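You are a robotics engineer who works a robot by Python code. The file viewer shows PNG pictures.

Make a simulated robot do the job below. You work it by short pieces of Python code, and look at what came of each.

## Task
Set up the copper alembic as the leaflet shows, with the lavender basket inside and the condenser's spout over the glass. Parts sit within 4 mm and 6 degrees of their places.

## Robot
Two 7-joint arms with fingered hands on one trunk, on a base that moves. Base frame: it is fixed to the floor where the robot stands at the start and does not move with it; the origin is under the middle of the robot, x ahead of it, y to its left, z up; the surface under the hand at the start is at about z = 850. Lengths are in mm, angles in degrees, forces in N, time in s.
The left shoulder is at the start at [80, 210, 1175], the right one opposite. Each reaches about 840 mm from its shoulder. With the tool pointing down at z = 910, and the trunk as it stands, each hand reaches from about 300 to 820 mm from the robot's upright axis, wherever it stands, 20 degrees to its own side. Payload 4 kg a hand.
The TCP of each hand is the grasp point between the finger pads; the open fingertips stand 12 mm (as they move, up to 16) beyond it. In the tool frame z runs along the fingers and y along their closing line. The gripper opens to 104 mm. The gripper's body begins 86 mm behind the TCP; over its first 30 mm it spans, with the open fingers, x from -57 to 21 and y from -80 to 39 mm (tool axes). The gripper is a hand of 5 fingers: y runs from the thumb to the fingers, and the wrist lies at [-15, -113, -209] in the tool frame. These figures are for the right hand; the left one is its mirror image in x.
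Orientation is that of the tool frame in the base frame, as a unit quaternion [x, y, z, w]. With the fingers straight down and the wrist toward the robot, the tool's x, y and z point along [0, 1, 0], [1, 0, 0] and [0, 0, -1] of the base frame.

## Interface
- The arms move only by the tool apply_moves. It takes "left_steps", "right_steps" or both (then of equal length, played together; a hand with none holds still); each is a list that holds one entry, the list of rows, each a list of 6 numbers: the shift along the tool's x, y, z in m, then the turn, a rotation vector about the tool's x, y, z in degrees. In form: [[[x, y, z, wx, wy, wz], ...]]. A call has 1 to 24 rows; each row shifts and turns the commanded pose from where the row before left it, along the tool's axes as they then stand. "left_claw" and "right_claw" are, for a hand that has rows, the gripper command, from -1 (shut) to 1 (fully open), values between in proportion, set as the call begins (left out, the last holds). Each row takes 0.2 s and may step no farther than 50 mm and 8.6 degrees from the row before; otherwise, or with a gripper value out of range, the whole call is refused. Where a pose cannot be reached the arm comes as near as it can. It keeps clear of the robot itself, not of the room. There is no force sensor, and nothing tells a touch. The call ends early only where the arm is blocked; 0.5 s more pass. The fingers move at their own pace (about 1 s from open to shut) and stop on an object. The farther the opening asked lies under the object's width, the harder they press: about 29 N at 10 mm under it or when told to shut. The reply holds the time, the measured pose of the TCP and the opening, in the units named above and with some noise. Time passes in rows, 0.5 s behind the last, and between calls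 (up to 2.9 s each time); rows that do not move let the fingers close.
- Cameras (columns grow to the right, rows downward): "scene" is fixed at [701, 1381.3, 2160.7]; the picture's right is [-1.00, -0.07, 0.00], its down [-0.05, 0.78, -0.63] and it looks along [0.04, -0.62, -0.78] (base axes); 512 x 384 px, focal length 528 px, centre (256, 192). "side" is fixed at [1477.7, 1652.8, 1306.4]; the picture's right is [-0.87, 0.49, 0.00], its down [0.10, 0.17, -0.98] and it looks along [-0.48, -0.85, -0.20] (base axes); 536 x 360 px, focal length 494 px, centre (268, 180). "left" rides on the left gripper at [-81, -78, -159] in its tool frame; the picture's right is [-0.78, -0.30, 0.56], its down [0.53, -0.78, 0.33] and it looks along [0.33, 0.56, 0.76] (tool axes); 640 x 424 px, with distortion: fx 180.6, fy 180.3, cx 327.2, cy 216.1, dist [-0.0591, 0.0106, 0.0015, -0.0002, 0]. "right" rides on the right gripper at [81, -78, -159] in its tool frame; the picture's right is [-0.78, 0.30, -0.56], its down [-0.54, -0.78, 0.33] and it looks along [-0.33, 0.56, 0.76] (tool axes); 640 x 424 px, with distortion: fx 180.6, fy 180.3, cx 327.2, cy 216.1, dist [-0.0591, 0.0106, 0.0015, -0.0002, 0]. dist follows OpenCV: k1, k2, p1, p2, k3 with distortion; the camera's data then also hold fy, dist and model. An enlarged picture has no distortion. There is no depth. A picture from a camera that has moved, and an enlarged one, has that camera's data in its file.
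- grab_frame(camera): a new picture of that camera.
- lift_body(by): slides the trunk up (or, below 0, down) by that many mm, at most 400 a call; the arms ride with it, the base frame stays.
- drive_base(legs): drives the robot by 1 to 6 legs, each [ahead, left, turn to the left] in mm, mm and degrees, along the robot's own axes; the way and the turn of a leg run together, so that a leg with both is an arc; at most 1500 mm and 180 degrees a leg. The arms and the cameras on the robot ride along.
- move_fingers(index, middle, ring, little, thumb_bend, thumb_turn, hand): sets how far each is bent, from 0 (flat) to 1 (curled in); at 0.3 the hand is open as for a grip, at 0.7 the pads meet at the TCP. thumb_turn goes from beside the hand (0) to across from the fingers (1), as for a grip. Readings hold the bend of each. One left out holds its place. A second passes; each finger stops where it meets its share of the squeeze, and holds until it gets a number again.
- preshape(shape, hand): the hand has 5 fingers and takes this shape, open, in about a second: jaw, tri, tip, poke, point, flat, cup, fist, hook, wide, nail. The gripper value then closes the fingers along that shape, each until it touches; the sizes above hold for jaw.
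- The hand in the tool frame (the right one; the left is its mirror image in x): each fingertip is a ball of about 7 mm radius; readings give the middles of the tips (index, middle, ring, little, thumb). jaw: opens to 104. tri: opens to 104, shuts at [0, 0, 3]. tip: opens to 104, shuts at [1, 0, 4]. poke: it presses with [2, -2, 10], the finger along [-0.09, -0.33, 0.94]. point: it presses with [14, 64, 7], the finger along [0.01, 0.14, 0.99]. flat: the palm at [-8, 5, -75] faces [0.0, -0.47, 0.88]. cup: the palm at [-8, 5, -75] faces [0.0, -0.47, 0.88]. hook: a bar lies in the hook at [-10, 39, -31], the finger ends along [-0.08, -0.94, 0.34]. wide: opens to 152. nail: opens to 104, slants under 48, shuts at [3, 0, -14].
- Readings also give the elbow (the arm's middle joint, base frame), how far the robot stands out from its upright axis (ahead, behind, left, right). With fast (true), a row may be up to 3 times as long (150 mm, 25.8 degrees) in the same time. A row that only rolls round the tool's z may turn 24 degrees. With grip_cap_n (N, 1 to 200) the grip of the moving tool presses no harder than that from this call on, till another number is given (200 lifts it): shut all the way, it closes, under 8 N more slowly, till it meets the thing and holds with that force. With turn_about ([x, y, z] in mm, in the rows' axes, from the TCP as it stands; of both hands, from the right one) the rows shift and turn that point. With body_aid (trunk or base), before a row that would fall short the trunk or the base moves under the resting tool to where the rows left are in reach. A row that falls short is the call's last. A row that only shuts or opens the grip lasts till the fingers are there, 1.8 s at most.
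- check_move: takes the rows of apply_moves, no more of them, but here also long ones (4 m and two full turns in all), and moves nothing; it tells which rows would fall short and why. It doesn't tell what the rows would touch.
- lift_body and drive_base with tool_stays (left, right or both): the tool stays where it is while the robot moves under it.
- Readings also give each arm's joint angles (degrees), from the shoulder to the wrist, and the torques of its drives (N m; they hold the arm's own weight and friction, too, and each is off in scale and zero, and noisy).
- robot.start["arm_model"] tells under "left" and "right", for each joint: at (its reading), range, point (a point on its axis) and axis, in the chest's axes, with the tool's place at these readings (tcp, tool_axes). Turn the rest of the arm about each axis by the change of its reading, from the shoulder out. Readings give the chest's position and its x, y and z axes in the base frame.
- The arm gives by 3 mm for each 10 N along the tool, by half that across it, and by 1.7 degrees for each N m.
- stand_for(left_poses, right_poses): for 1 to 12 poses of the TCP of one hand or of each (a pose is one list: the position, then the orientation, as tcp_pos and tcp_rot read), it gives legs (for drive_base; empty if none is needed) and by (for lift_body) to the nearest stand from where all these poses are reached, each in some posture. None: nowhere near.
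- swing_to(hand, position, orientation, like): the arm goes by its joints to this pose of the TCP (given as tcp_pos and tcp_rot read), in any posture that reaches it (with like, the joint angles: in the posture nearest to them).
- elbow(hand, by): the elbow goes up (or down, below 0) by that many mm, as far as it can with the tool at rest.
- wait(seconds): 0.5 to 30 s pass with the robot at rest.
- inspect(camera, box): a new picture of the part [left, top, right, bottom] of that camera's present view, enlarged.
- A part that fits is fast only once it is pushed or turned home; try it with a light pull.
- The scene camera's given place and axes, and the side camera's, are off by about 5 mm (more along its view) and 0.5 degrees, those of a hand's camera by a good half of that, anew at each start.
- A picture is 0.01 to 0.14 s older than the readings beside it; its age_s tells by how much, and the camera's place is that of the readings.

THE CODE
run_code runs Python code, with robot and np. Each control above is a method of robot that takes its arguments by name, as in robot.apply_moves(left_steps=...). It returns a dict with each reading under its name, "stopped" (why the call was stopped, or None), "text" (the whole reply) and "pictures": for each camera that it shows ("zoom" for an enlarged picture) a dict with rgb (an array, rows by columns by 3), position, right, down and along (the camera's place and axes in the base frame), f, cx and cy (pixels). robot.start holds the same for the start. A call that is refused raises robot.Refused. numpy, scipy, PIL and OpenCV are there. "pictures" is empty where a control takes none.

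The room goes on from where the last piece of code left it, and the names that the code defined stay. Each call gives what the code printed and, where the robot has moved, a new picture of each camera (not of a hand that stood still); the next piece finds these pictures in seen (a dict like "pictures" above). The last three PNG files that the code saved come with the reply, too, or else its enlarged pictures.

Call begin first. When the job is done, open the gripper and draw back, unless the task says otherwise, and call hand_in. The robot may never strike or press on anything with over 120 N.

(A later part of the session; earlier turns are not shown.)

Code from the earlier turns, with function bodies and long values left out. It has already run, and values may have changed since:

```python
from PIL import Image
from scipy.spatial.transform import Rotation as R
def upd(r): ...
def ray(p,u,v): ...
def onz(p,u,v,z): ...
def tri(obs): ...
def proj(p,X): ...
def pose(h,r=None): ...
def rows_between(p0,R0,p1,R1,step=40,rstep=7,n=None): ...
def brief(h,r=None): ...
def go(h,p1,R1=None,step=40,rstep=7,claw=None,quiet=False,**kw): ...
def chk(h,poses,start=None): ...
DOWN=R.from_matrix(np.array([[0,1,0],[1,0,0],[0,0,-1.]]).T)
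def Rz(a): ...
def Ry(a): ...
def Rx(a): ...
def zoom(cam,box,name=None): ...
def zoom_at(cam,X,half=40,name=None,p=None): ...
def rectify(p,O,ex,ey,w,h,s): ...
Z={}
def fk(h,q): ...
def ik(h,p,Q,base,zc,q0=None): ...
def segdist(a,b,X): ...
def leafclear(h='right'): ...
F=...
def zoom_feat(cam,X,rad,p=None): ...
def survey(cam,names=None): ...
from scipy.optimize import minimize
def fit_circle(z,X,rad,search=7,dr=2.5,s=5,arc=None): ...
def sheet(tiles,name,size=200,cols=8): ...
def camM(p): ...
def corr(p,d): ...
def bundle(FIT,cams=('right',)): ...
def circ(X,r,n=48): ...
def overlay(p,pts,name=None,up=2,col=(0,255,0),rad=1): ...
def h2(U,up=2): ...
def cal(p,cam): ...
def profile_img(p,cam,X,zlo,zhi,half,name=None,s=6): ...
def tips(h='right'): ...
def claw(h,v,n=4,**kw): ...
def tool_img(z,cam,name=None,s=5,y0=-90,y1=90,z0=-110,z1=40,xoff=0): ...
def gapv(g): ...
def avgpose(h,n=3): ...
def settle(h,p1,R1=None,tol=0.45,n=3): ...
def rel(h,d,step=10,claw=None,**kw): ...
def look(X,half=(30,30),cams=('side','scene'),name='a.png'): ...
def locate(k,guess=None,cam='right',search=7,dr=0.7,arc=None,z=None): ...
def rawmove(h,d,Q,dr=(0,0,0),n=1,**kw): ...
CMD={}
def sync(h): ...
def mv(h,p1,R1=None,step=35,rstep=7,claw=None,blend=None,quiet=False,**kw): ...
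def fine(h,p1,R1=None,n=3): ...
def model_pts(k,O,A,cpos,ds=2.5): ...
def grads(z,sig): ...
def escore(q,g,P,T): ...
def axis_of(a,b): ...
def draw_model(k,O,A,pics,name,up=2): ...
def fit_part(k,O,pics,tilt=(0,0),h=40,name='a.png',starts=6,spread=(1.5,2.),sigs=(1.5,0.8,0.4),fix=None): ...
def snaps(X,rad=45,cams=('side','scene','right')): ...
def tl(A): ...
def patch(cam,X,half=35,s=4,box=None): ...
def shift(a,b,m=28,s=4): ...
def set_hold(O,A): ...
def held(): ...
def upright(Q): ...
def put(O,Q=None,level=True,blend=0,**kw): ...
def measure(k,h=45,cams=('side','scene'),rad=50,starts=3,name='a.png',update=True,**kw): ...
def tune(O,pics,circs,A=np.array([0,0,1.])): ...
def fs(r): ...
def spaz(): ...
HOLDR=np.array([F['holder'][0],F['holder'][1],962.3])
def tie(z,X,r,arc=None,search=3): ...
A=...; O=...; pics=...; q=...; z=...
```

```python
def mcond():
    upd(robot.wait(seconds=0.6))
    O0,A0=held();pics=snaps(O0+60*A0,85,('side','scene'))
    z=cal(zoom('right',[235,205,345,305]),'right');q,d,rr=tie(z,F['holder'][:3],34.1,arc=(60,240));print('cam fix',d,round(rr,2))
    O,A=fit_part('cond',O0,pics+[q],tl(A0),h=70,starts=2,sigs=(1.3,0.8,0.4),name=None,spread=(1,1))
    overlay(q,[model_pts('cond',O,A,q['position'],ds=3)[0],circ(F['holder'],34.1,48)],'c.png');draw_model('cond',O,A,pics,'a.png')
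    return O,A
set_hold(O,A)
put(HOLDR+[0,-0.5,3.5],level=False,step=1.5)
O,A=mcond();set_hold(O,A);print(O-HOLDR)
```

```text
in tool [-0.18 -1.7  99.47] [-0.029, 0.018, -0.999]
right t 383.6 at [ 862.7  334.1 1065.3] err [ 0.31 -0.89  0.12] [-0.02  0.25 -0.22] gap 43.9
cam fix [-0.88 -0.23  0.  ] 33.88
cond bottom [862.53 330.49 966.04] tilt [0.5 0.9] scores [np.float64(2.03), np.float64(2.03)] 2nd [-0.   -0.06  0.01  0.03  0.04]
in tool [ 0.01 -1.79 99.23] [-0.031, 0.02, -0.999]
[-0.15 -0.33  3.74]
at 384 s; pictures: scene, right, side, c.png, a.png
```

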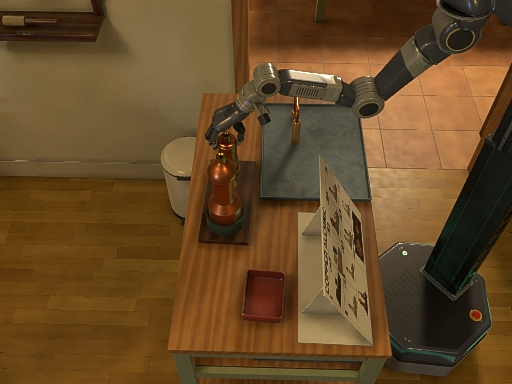

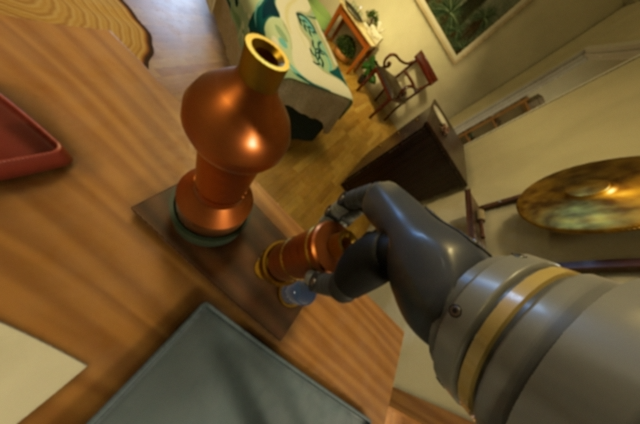

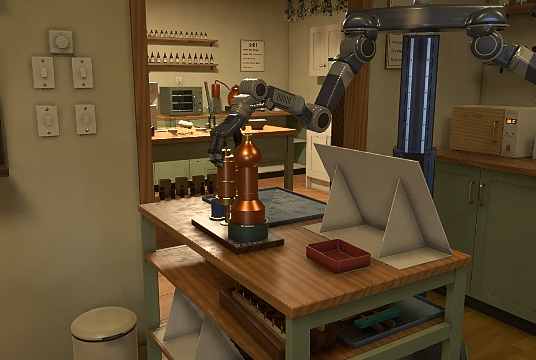

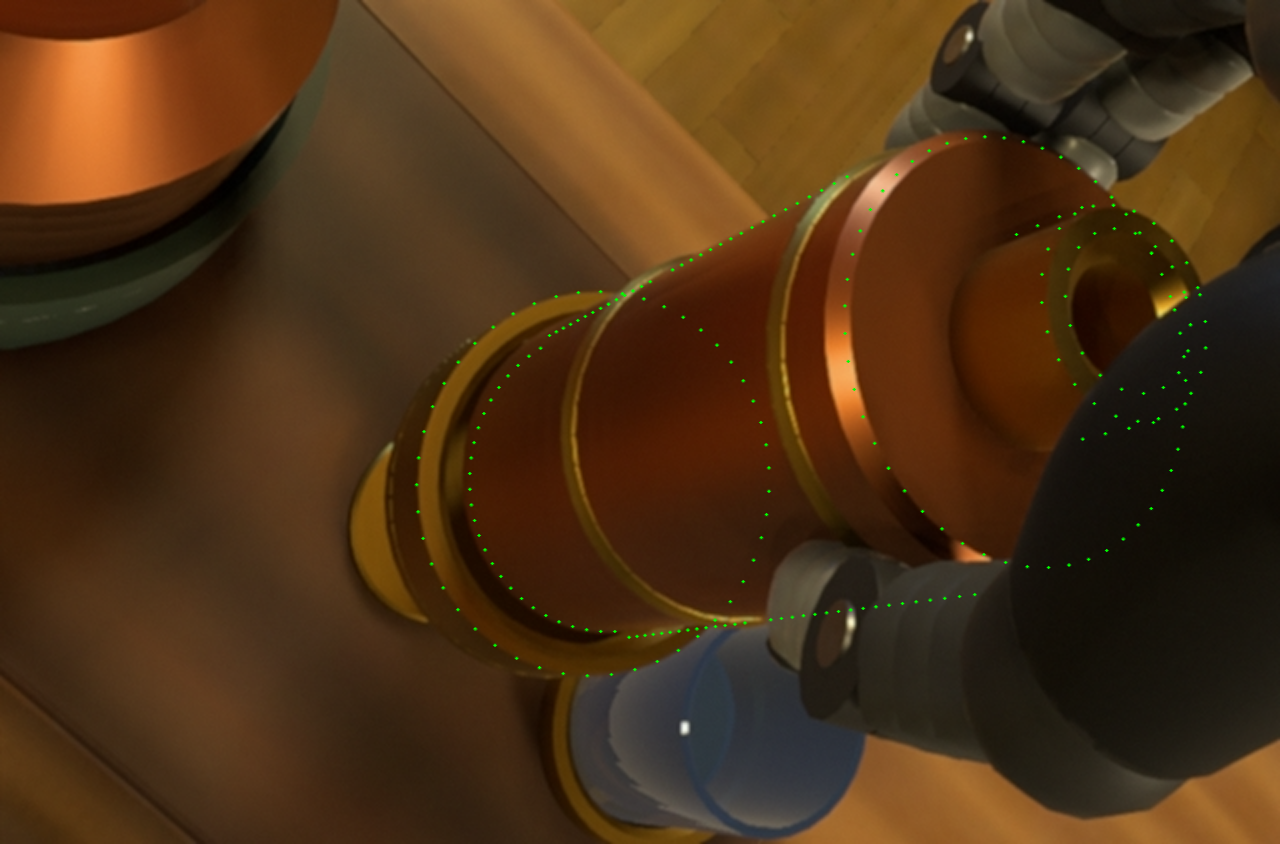

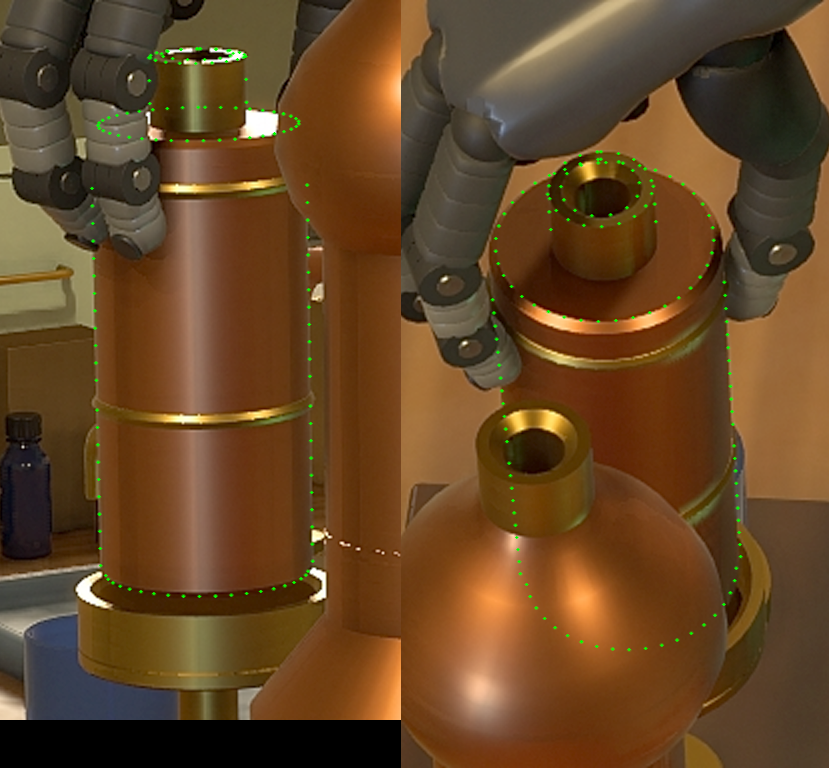

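```python
put(HOLDR+[0,-0.2,-6],level=False,step=2)
put(HOLDR+[-0.5,-1.0,-14.0],level=False,step=2);tips()
O,A=mcond();print(O-HOLDR)
```

```text
right t 385.7 at [ 862.8  334.6 1054.7] err [ 0.26 -0.52 -0.74] [-0.02  0.25 -0.22] gap 44.1
right t 386.9 at [ 861.   333.1 1048.5] err [-1.04 -1.22  1.06] [-0.02  0.25 -0.22] gap 44.1
gap 44.1 bend [0.51, 0.5, 1.0, 1.0, 0.55, 1.0] tips [[9.6, 30.9, 4.7], [-9.6, 32.2, 4.6], [-25.1, -4.3, -65.7], [-37.3, -4.9, -70.3], [-1.4, -30.6, 3.0]]
cam fix [-0.2  -0.27  0.  ] 33.9
cond bottom [861.96 329.93 947.44] tilt [0.3  0.32] scores [np.float64(2.083), np.float64(2.062)] 2nd [ 0.24 -0.38  0.   -0.15  0.32]
[ -0.72  -0.89 -14.86]
at 388 s; pictures: scene, right, side, c.png, a.png
```

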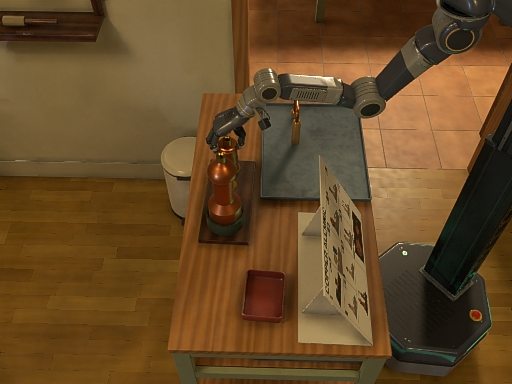

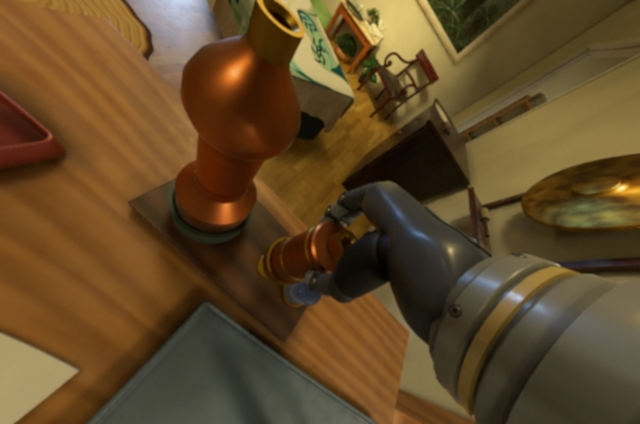

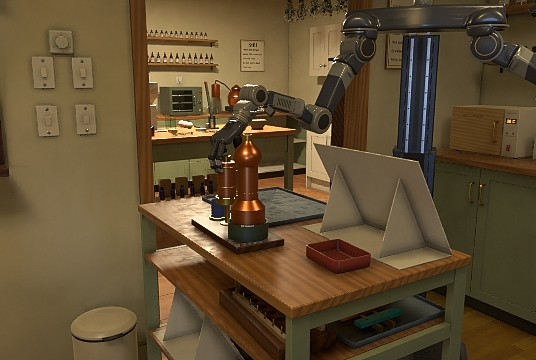

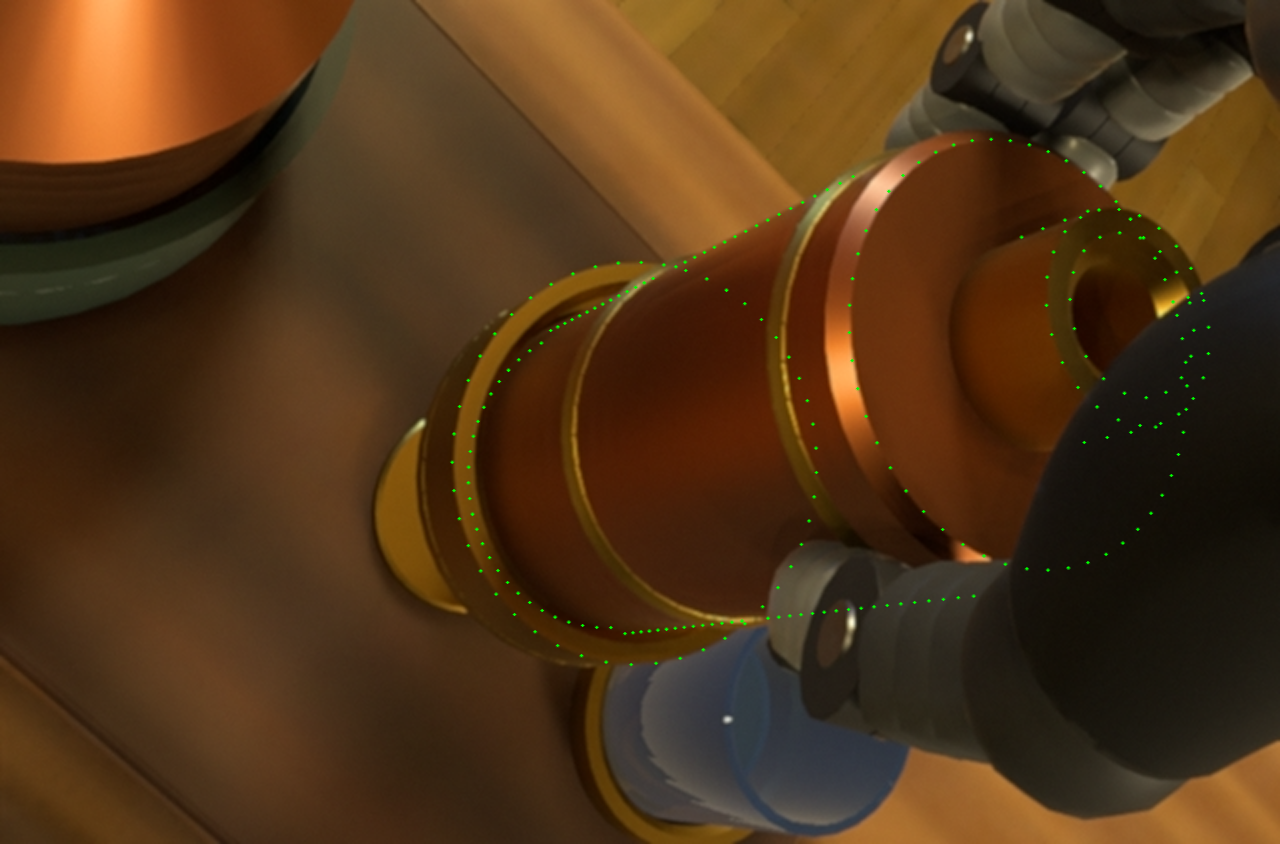

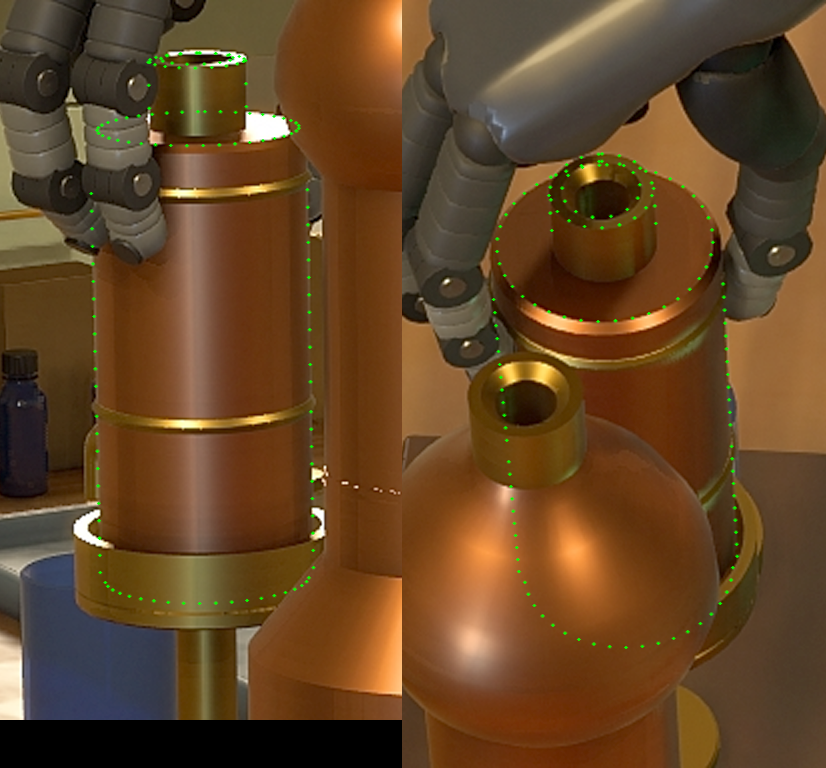

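```python
put(HOLDR+[-0.3,-0.7,-15.5],level=False,step=1.5);tips()
put(HOLDR+[-0.3,-0.7,-14.8],level=False,step=1.5)
claw('right',gapv(59),n=4);claw('right',gapv(76),n=3);tips()
p,Q=CMD['right']
mv('right',p+[0,0,62],step=8,blend=0.2)
mv('right',[880,200,1125],Rz(10)*DOWN,step=20,blend=0.3)
mv('right',[940,175,1075],Rz(5)*DOWN,step=20,blend=0.3);leafclear()
upd(robot.wait(seconds=0.6))
CDF=HOLDR+[0,0,-14.5]
pics=snaps(CDF+[0,0,70],85,('side','scene'))
O,A=fit_part('cond',CDF,pics,h=100,starts=3,name='a.png',sigs=(0.6,0.3),spread=(0.4,0.3));CTOP=O+138.6*A;print(CTOP)
Z['spF']=cal(zoom_feat('right',[863,290,960],70),'right');Image.fromarray(Z['spF']['rgb']).save('b.png');print(Z['spF']['position'])
```

```text
right t 388.0 at [ 862.9  333.5 1047.8] err [ 0.66 -1.12  1.86] [-0.02  0.25 -0.22] gap 44.1
gap 44.1 bend [0.51, 0.5, 1.0, 1.0, 0.55, 1.0] tips [[9.6, 30.9, 4.7], [-9.6, 32.2, 4.6], [-25.1, -4.3, -65.7], [-37.3, -4.9, -70.3], [-1.4, -30.6, 3.0]]
right t 388.3 at [ 862.9  333.5 1047.8] err [ 0.66 -1.12  1.16] [ 0.07  0.18 -0.21] gap 44.1
gap 76.6 bend [0.41, 0.41, 0.95, 0.96, 0.41, 0.99] tips [[8.8, 45.1, 3.3], [-7.4, 45.3, 3.6], [-24.4, -6.7, -55.2], [-35.5, -8.9, -61.5], [-0.2, -46.7, 3.1]]
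right t 393.7 at [ 862.7  333.1 1108.7] err [ 0.46 -1.52  0.06] [ 0.07  0.18 -0.21] gap 76.6
right t 395.6 at [ 880.6  199.5 1125.5] err [ 0.6 -0.5  0.5] [ 0.25 -0.06 -0.02] gap 76.6
right t 397.2 at [ 941.4  173.8 1075.2] err [ 1.4 -1.2  0.2] [-0.41  0.06  0.27] gap 76.6
elbow [ 533.6  180.9 1237.9] wrist [ 830.48  149.98 1284.5 ] forearm axis to leaflet 257 hand axis 373 cam 320
cond bottom [861.93 329.35 947.61] tilt [0.22 0.85] scores [np.float64(1.98), np.float64(1.98), np.float64(1.98)] 2nd [-0.01  0.01 -0.01 -0.01 -0.01]
[ 862.45  331.4  1086.19]
[ 855.58  246.14 1236.54]
at 398 s; pictures: scene, right, side, a.png, b.png
```

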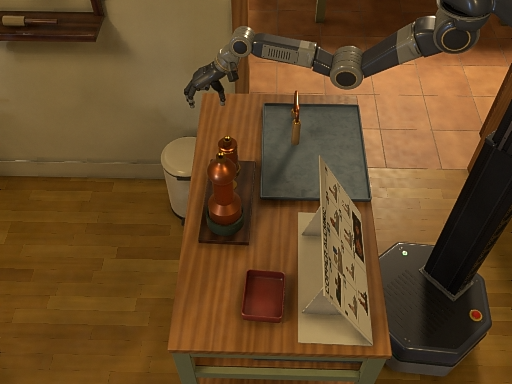

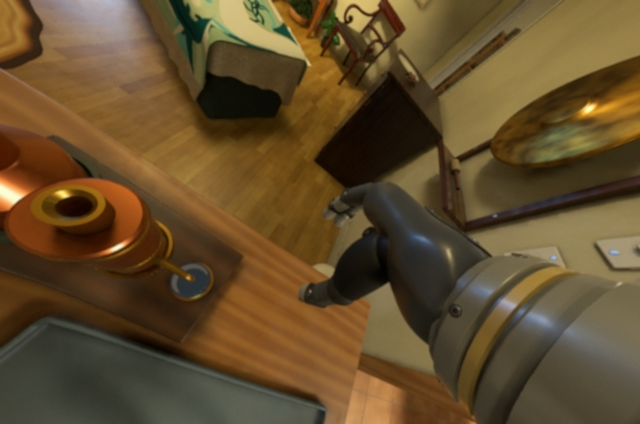

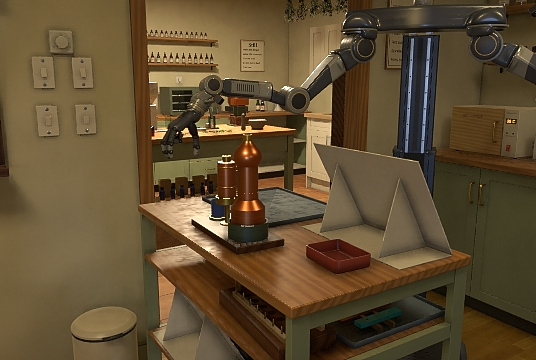

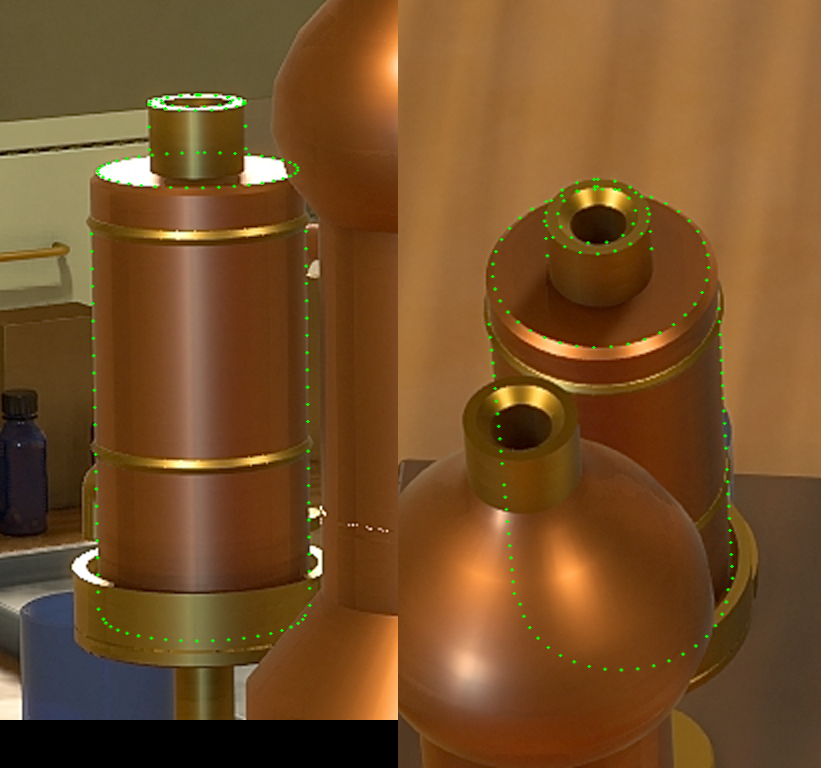

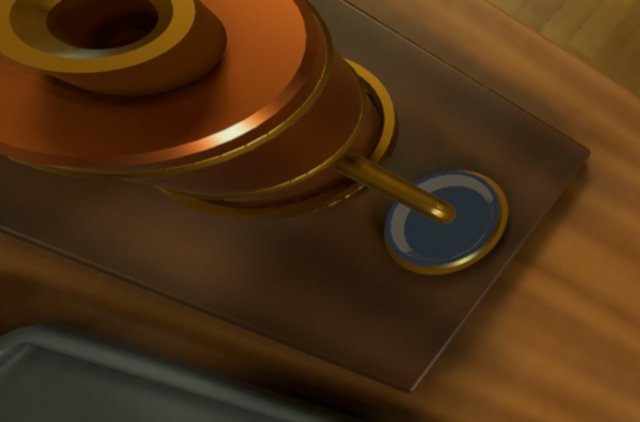

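```python
CTOP=np.array([862.45,331.3,1086.2])
mv('right',[800,60,1085],Rz(5)*DOWN,step=25);leafclear()
mv('right',[660,0,1075],Rz(2)*DOWN,step=25,claw=gapv(36));leafclear()
upd(robot.wait(seconds=0.6))
Z['pR']=cal(zoom_feat('right',[662,45,960],85),'right')
Z['pC']=cal(zoom_at('scene',[662,45,940],half=34),'scene')
Z['pS']=cal(Z['sd_tray1'],'side')
def pipe_pts(P,Q,cpos,g,ds=2.5,spig=False):
    # frame: origin top tube axis above the short leg, x toward the long leg, z up
    L,h1,h2,r,rb,rc=g['L'],g['h1'],g['h2'],g['r'],g['rb'],g['rc']
    c=Q.inv().apply(cpos-P);pts=[];T=[]
    def tube(a,b,r):
        a=np.array(a,float);b=np.array(b,float);t=(b-a)/np.linalg.norm(b-a)
        for s in np.linspace(0,1,max(2,int(np.linalg.norm(b-a)/ds))):
            x=a+s*(b-a);n=np.cross(t,c-x);n/=np.linalg.norm(n);pts.extend([x+r*n,x-r*n]);T.extend([t,t])
    tube([rb,0,0],[L-rb,0,0],r);tube([0,0,-rb],[0,0,-h1+9],r);tube([L,0,-rb],[L,0,-h2+9],r)
    for x0,sg in((rb,-1),(L-rb,1)):
        for a in np.linspace(0.15,np.pi/2-0.15,6):
            x=np.array([x0+sg*rb*np.sin(a),0,-rb+rb*np.cos(a)]);t=np.array([sg*np.cos(a),0,-np.sin(a)]);n=np.cross(t,c-x);n/=np.linalg.norm(n);pts.extend([x+r*n,x-r*n]);T.extend([t,t])
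    for x0,h in((0,h1),(L,h2)):
        o=np.array([x0,0,-h]);a0=np.arctan2(c[1]-o[1],c[0]-o[0])
        for a in a0+np.radians(np.linspace(-130,130,18)):
            pts.append(o+[rc*np.cos(a),rc*np.sin(a),0]);T.append([-np.sin(a),np.cos(a),0])
        for a in a0+np.radians(np.linspace(-80,80,12)):
            pts.append(o+[rc*np.cos(a),rc*np.sin(a),-g['tc']]);T.append([-np.sin(a),np.cos(a),0])
        if spig: tube(o+[0,0,-g['tc']-4],o+[0,0,-g['tc']-g['ls']+1.5],g['rs'])
    return P+Q.apply(np.array(pts)),Q.apply(np.array(T))
PG=dict(L=135.1,h1=44,h2=120,r=5.6,rb=16,rc=11,tc=4,ls=12,rs=5.4)
PP=np.array([659.5,112.5,1003.]);PQ=Rz(-88.2)
for k,nm in zip(('pR','pC','pS'),'abc'): overlay(Z[k],[pipe_pts(PP,PQ,Z[k]['position'],PG,ds=5)[0]],nm+'.png')
```

```text
right t 399.8 at [ 798.8   58.7 1085.1] err [-1.2 -1.3  0.1] [ 0.17 -0.15 -0.22] gap 76.6
elbow [ 438.7  152.4 1166.6] wrist [ 686.88   33.72 1293.73] forearm axis to leaflet 296 hand axis 385 cam 316
right t 401.7 at [ 660.4    1.6 1075.3] err [0.4 1.6 0.3] [-0.17  0.32  0.11] gap 35.6
elbow [ 369.7  167.1 1130.3] wrist [ 549.2   -16.93 1284.98] forearm axis to leaflet 309 hand axis 402 cam 340
at 402 s; pictures: scene, right, side, a.png, b.png, c.png
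```

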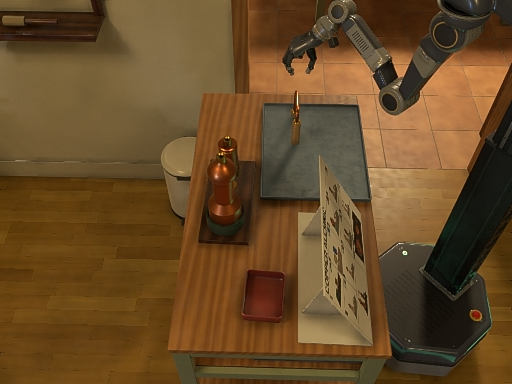

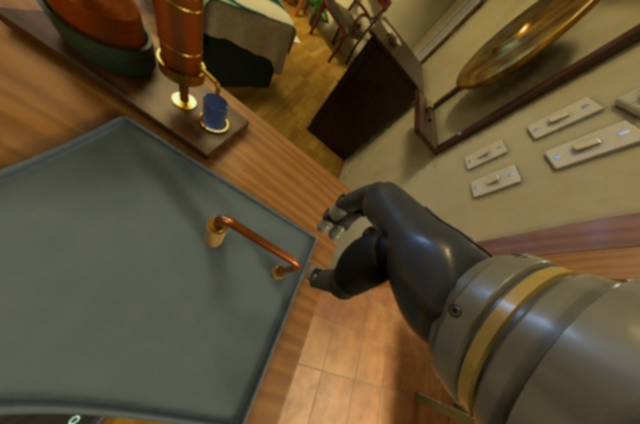

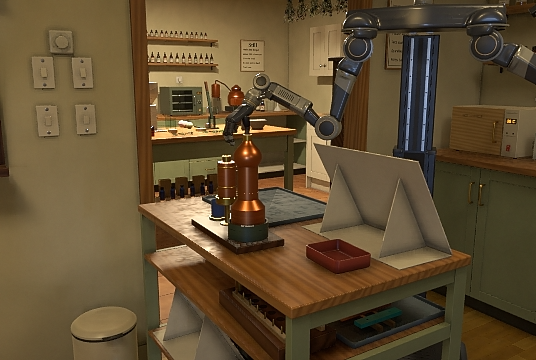

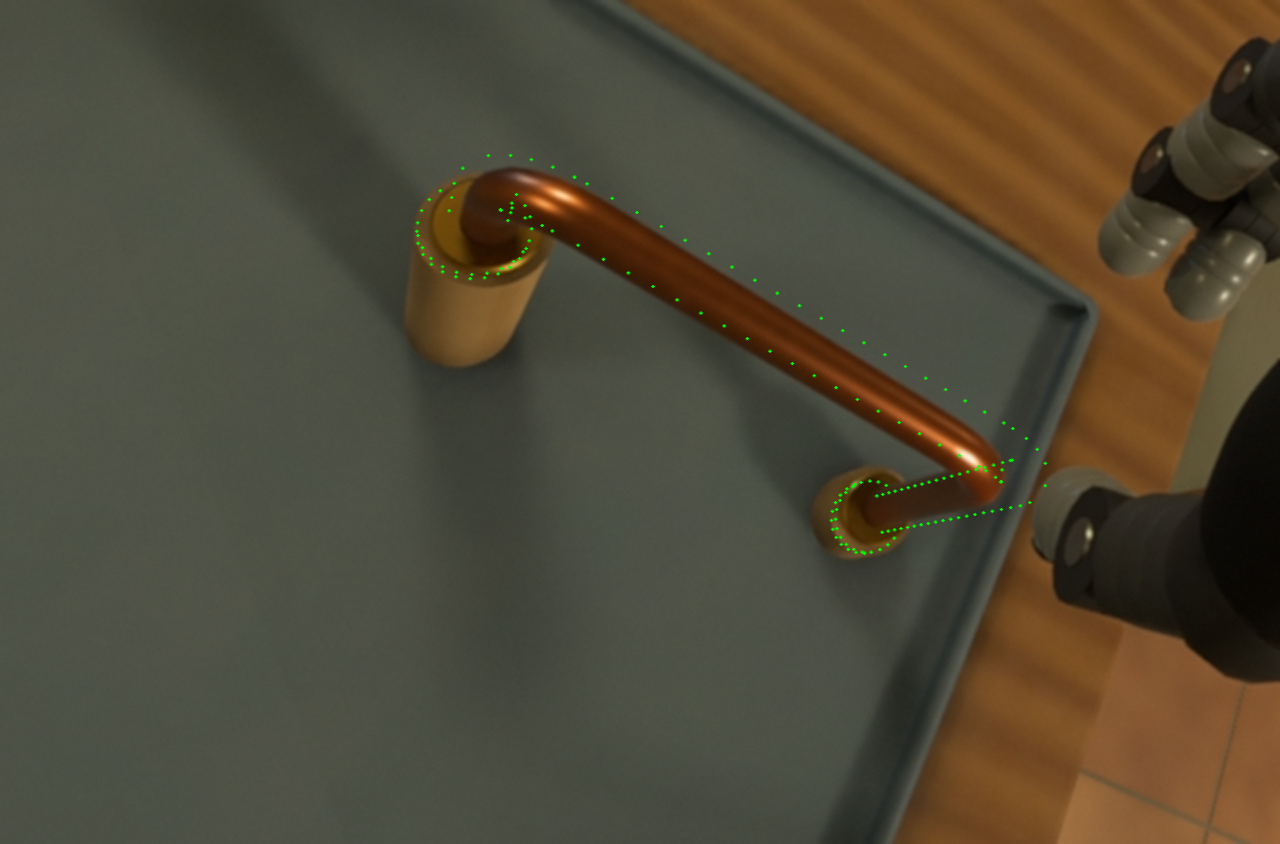

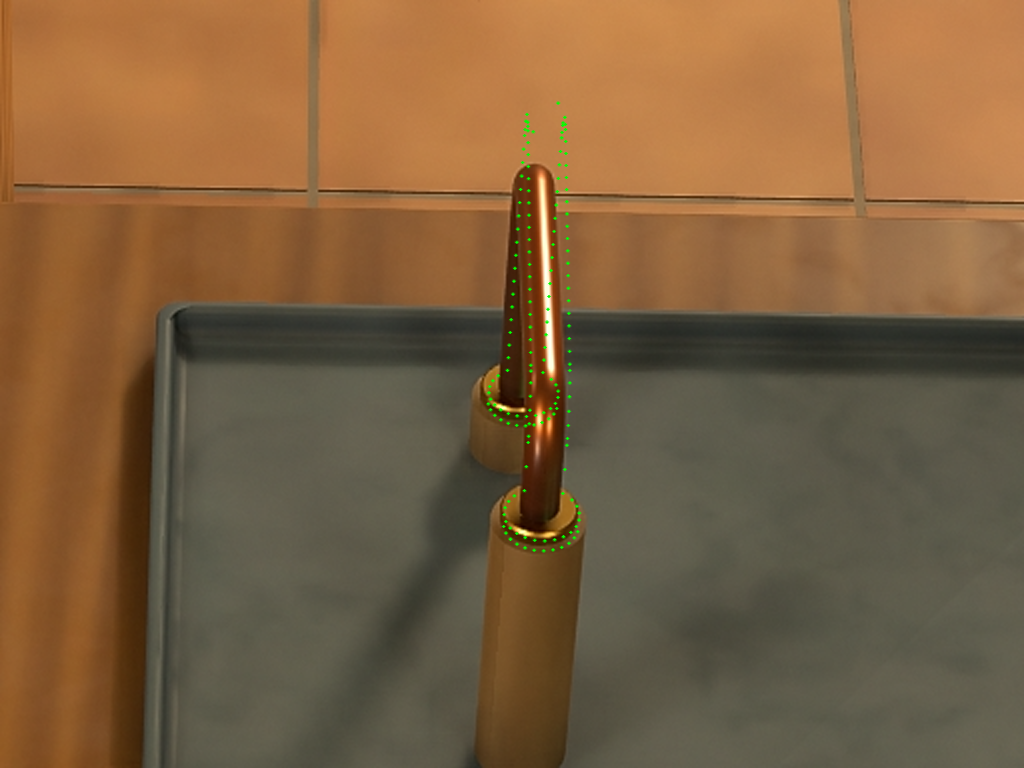

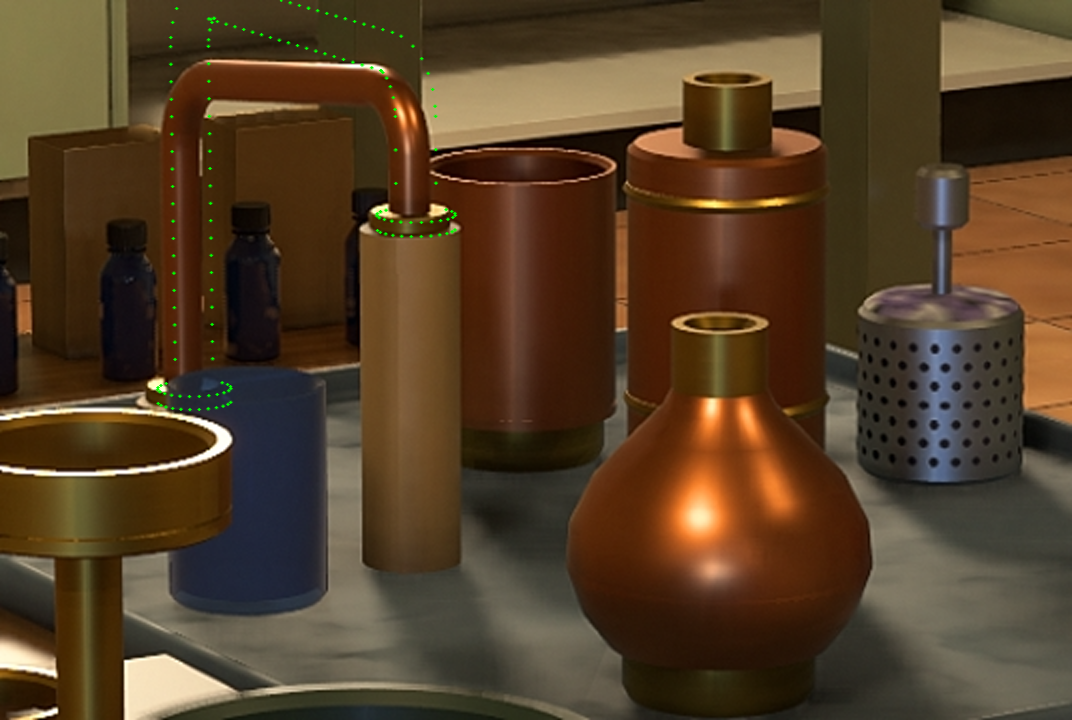

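```python
def pipe_pts(P,Q,cpos,g,ds=2.5,spig=False):
    # frame: origin at the top of the short leg's collar, x toward the long leg, z up
    L,H,a1,a2,r,rb,rc=[g[k] for k in('L','H','a1','a2','r','rb','rc')]
    c=Q.inv().apply(cpos-P);pts=[];T=[]
    def add(x,t,r):
        n=np.cross(t,c-x);n/=np.linalg.norm(n,axis=-1,keepdims=True);pts.extend([x+r*n,x-r*n]);T.extend([t,t])
    def tube(a,b,r,n=None):
        a=np.array(a,float);b=np.array(b,float);t=(b-a)/np.linalg.norm(b-a);n=n or max(2,int(np.linalg.norm(b-a)/ds))
        add(a+np.linspace(0,1,n)[:,None]*(b-a),np.tile(t,(n,1)),r)
    K1=np.array([0,0,a1]);K2=np.array([L,0,a2]);u=(K2-K1)/np.linalg.norm(K2-K1);ez=np.array([0,0,1.])
    k=2.5/ds
    tube(K1+u*rb,K2-u*rb,r,int(40*k));tube([0,0,5],K1-ez*rb,r,int(8*k));tube([L,0,-H+8],K2-ez*rb,r,int(28*k))
    s=np.linspace(0.1,0.9,7)[:,None]
    for A_,K,B_ in((K1-ez*rb,K1,K1+u*rb),(K2-u*rb,K2,K2-ez*rb)):
        x=(1-s)**2*A_+2*s*(1-s)*K+s*s*B_;t=(1-s)*(K-A_)+s*(B_-K);add(x,t/np.linalg.norm(t,axis=1,keepdims=True),r)
    for o in(np.zeros(3),np.array([L,0,-H])):
        a0=np.arctan2(c[1]-o[1],c[0]-o[0])
        for dz,lim,n in((0,125,int(20*k)),(-g['tc'],80,int(12*k))):
            a=a0+np.radians(np.linspace(-lim,lim,n));pts.append(o+np.c_[rc*np.cos(a),rc*np.sin(a),0*a+dz]);T.append(np.c_[-np.sin(a),np.cos(a),0*a])
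        if spig: tube(o+[0,0,-g['tc']-3],o+[0,0,-g['tc']-g['ls']+1.5],g['rs'],int(5*k))
    return P+Q.apply(np.vstack(pts)),Q.apply(np.vstack(T))
PG=dict(L=135.1,H=75.8,a1=38,a2=15,r=5.6,rb=18,rc=11,tc=4,ls=12,rs=5.4)
keys=['a1','a2','r','rb','rc','L','H'];pz=[Z['pR'],Z['pC'],Z['pS']]
x=np.r_[660.2,111.5,959,-87.5,[PG[k] for k in keys],0,0]
for sg,st in((2.0,2),(1.0,1),(0.5,0.5),(0.35,0.3)):
    Gs=[grads(q,max(0.8,sg/(np.linalg.norm(PP-q['position'])/q['f']))) for q in pz]
    def f(x):
        g=dict(PG,**dict(zip(keys,x[4:11])));s_=0
        for i,(q,gi) in enumerate(zip(pz,Gs)):
            P=x[:3]+(np.r_[x[11:13],0] if i==0 else 0)
            s_+=escore(q,gi,*pipe_pts(P,Rz(x[3]),q['position'],g))
        return -s_+0.003*(x[11:13]@x[11:13])+0.01*(x[6]-5.6)**2+0.003*((x[9]-135.1)**2+(x[10]-75.8)**2+(x[8]-11)**2)
    o=minimize(f,x,method='Nelder-Mead',options={'initial_simplex':x+np.r_[np.zeros((1,13)),st*np.eye(13)],'maxfev':1500,'adaptive':True,'xatol':.03,'fatol':1e-4});x=o.x;print(x,o.fun)
PG.update(dict(zip(keys,x[4:11])));PP=x[:3].copy();PQ=Rz(x[3])
for i,(k,nm) in enumerate(zip(('pR','pC','pS'),'abc')): overlay(Z[k],[pipe_pts(PP+(np.r_[x[11:13],0] if i==0 else 0),PQ,Z[k]['position'],PG,ds=4)[0]],nm+'.png')
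```

```text
[660.5  110.51 959.31 -87.08  38.32  18.27   5.38  25.14  10.86 135.84  75.61   0.03   0.01] -1.53859855641236
[660.61 111.3  959.23 -87.74  36.74  18.06   5.77  25.28  10.8  136.71  75.28   1.04   0.66] -2.3260530442867124
[660.66 111.37 959.46 -87.72  35.97  17.82   5.77  25.21  10.91 136.75  75.69   1.02   0.45] -3.1841977380079394
[660.63 111.29 959.81 -87.69  35.66  17.42   5.76  24.94  11.01 136.58  75.89   1.01   0.29] -3.3527389578133446
at 402 s; pictures: a.png, b.png, c.png
```

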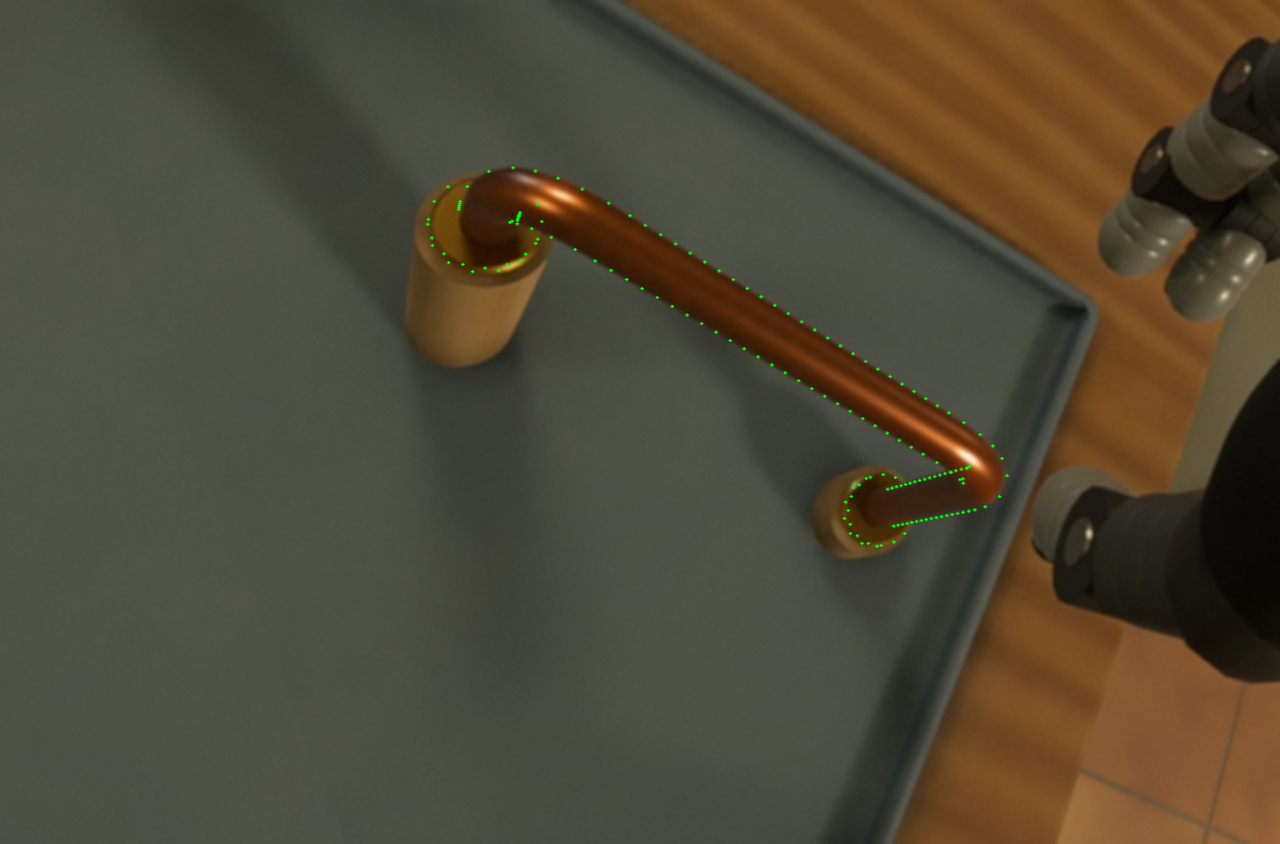

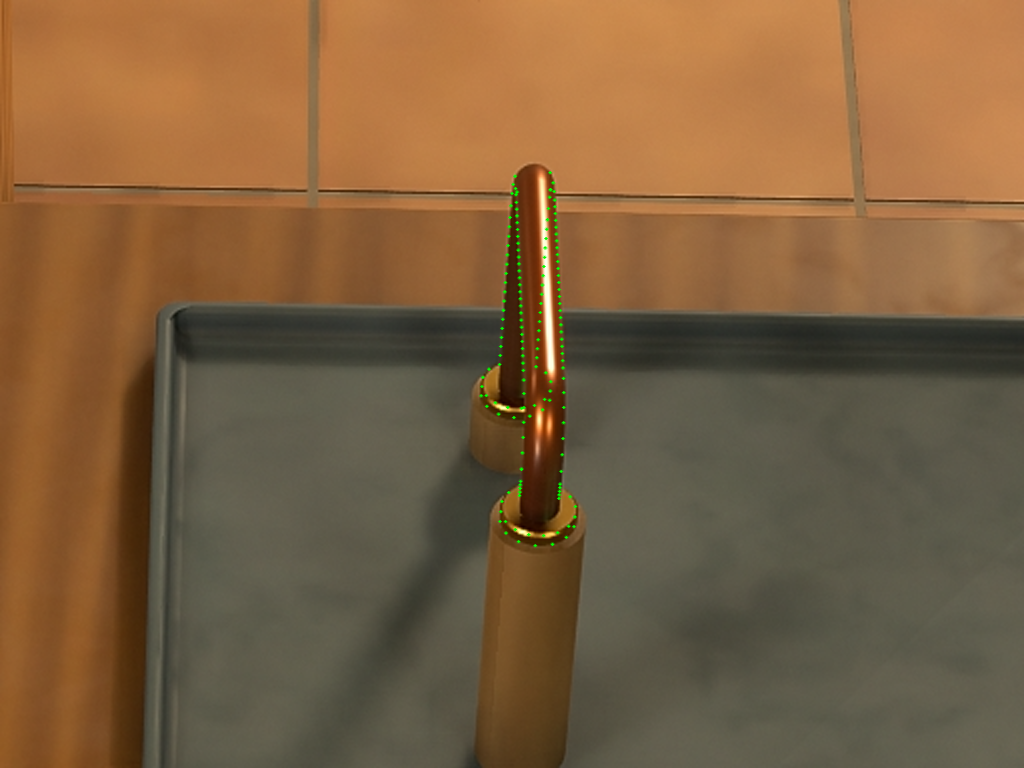

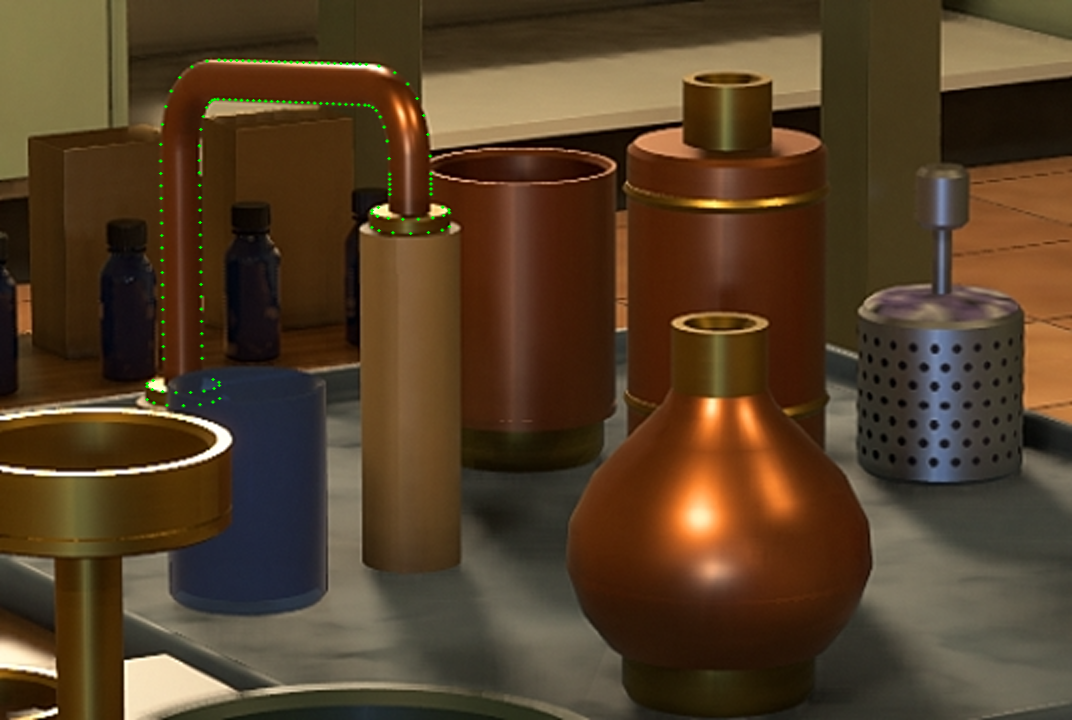

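```python
PG['L']=136.0;PP=np.array([660.63,111.1,959.8])
sl=np.degrees(np.arctan2(PG['a1']-PG['a2'],PG['L']));print(sl)
QT=Rz(2.3)*Rx(sl)*DOWN
GP=PP+PQ.apply([81,0,PG['a1']-(PG['a1']-PG['a2'])*81/PG['L']])
G=GP-QT.apply([0,0,1.5]);print(G)
print(chk('right',[(G+[0,0,40],QT),(G,QT),(G+[0,0,120],QT),([800,250,1240],QT),([862,386,1240],QT),([862,386,1192],QT)]))
mv('right',G+[0,0,40],QT,step=12,blend=0.3,claw=gapv(32))
upd(robot.wait(seconds=2))
def fit_pipe(P,Q,pics,name='a.png',sigs=(1.5,0.8,0.4),spig=False,free_cam=(),starts=2,piv=(81,0,25)):
    piv=np.array(piv,float);rng=np.random.default_rng(1);nf=len(free_cam)
    Gs=[[grads(q,max(0.8,s/(np.linalg.norm(P-q['position'])/q['f']))) for q in pics] for s in sigs]
    def unp(x):
        Q2=R.from_rotvec(np.radians(x[3:6]))*Q;return P+Q.apply(piv)+x[:3]-Q2.apply(piv),Q2
    def off(x,i): return x[6+3*free_cam.index(i):9+3*free_cam.index(i)] if i in free_cam else 0
    def f(x,g):
        P2,Q2=unp(x)
        return -sum(escore(q,gi,*pipe_pts(P2+off(x,i),Q2,q['position'],PG,spig=spig)) for i,(q,gi) in enumerate(zip(pics,g)))+2e-4*(x[:6]@x[:6])+0.01*(x[6:]@x[6:])
    res=[];n=6+3*nf
    for s_ in range(starts):
        x=np.zeros(n)
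        if s_: x[:6]=rng.normal(size=6)*0.8*sigs[0]
        for g,st in zip(Gs,sigs):
            o=minimize(f,x,args=(g,),method='Nelder-Mead',options={'initial_simplex':x+np.r_[np.zeros((1,n)),st*np.eye(n)],'xatol':.04,'fatol':5e-4,'maxfev':90*n,'adaptive':True});x=o.x
        res.append((o.fun,x))
    res.sort(key=lambda a:a[0]);x=res[0][1];P2,Q2=unp(x)
    print('pipe short',P2,'long',P2+Q2.apply([PG['L'],0,-PG['H']]),'yaw,pitch,roll',Q2.as_euler('ZYX',degrees=True),'scores',[round(-float(a[0]),3) for a in res],'camoff',x[6:],'2nd',res[1][1][:6]-x[:6] if starts>1 else '')
    if name:
        ims=[]
        for i,q in enumerate(pics):
            pts=pipe_pts(P2+off(x,i),Q2,q['position'],PG,ds=4,spig=spig)[0];im=overlay(q,[pts]);uv=proj(q,pts)*2
            im=im[:,int(max(0,uv[:,0].min()-80)):int(min(im.shape[1],uv[:,0].max()+80))];ims.append((255*(im/255.)**0.75).astype(np.uint8))
        H=max(i.shape[0] for i in ims);Image.fromarray(np.hstack([np.pad(i,((0,H-i.shape[0]),(0,0),(0,0))) for i in ims])).save(name)
    return P2,Q2
def psnaps(P,Q,cams=('side','scene','right'),m=22):
    out=[]
    for c in cams:
        p=robot.grab_frame(camera=c)['pictures'][c];H,W=p['rgb'].shape[:2]
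        K=P+Q.apply([[0,0,-25],[0,0,36],[PG['L'],0,18],[PG['L'],0,-PG['H']-25]]);d=np.r_[np.eye(3),-np.eye(3)]*m
        uv=proj(p,(K[:,None]+d[None]).reshape(-1,3));lo,hi=uv.min(0),uv.max(0);cc=(lo+hi)/2
        hh=min(H/2,max((hi[1]-lo[1])/2,(hi[0]-lo[0])/2*H/W,H/12));hw=hh*W/H;cc=np.clip(cc,[hw,hh],[W-hw,H-hh])
        out.append(cal(zoom(c,[cc[0]-hw,cc[1]-hh,cc[0]+hw,cc[1]+hh]),c))
    return out
pics=psnaps(PP,PQ,('scene','right'))
P2,Q2=fit_pipe(PP,PQ,pics,sigs=(0.8,0.4),free_cam=[1],starts=1)
```

```text
7.639110677007306
[663.91  29.97 986.09]
every row is in reach
right fingertips at the last pose, as now bent (base frame): [[886.0, 396.0, 1191.0], [887.0, 379.0, 1189.0], [855.0, 353.0, 1245.0], [855.0, 341.0, 1249.0], [835.0, 385.0, 1191.0]]
right t 403.7 at [ 664.1   31.4 1026.4] err [0.19 1.43 0.31] [ 0.3   0.19 -0.26] gap 32.9
pipe short [660.09 111.02 960.46] long [665.11 -24.81 884.44] yaw,pitch,roll [-87.46   0.06  -0.76] scores [1.755] camoff [-0.02  0.11  0.08] 2nd
at 406 s; pictures: scene, right, side, a.png
```

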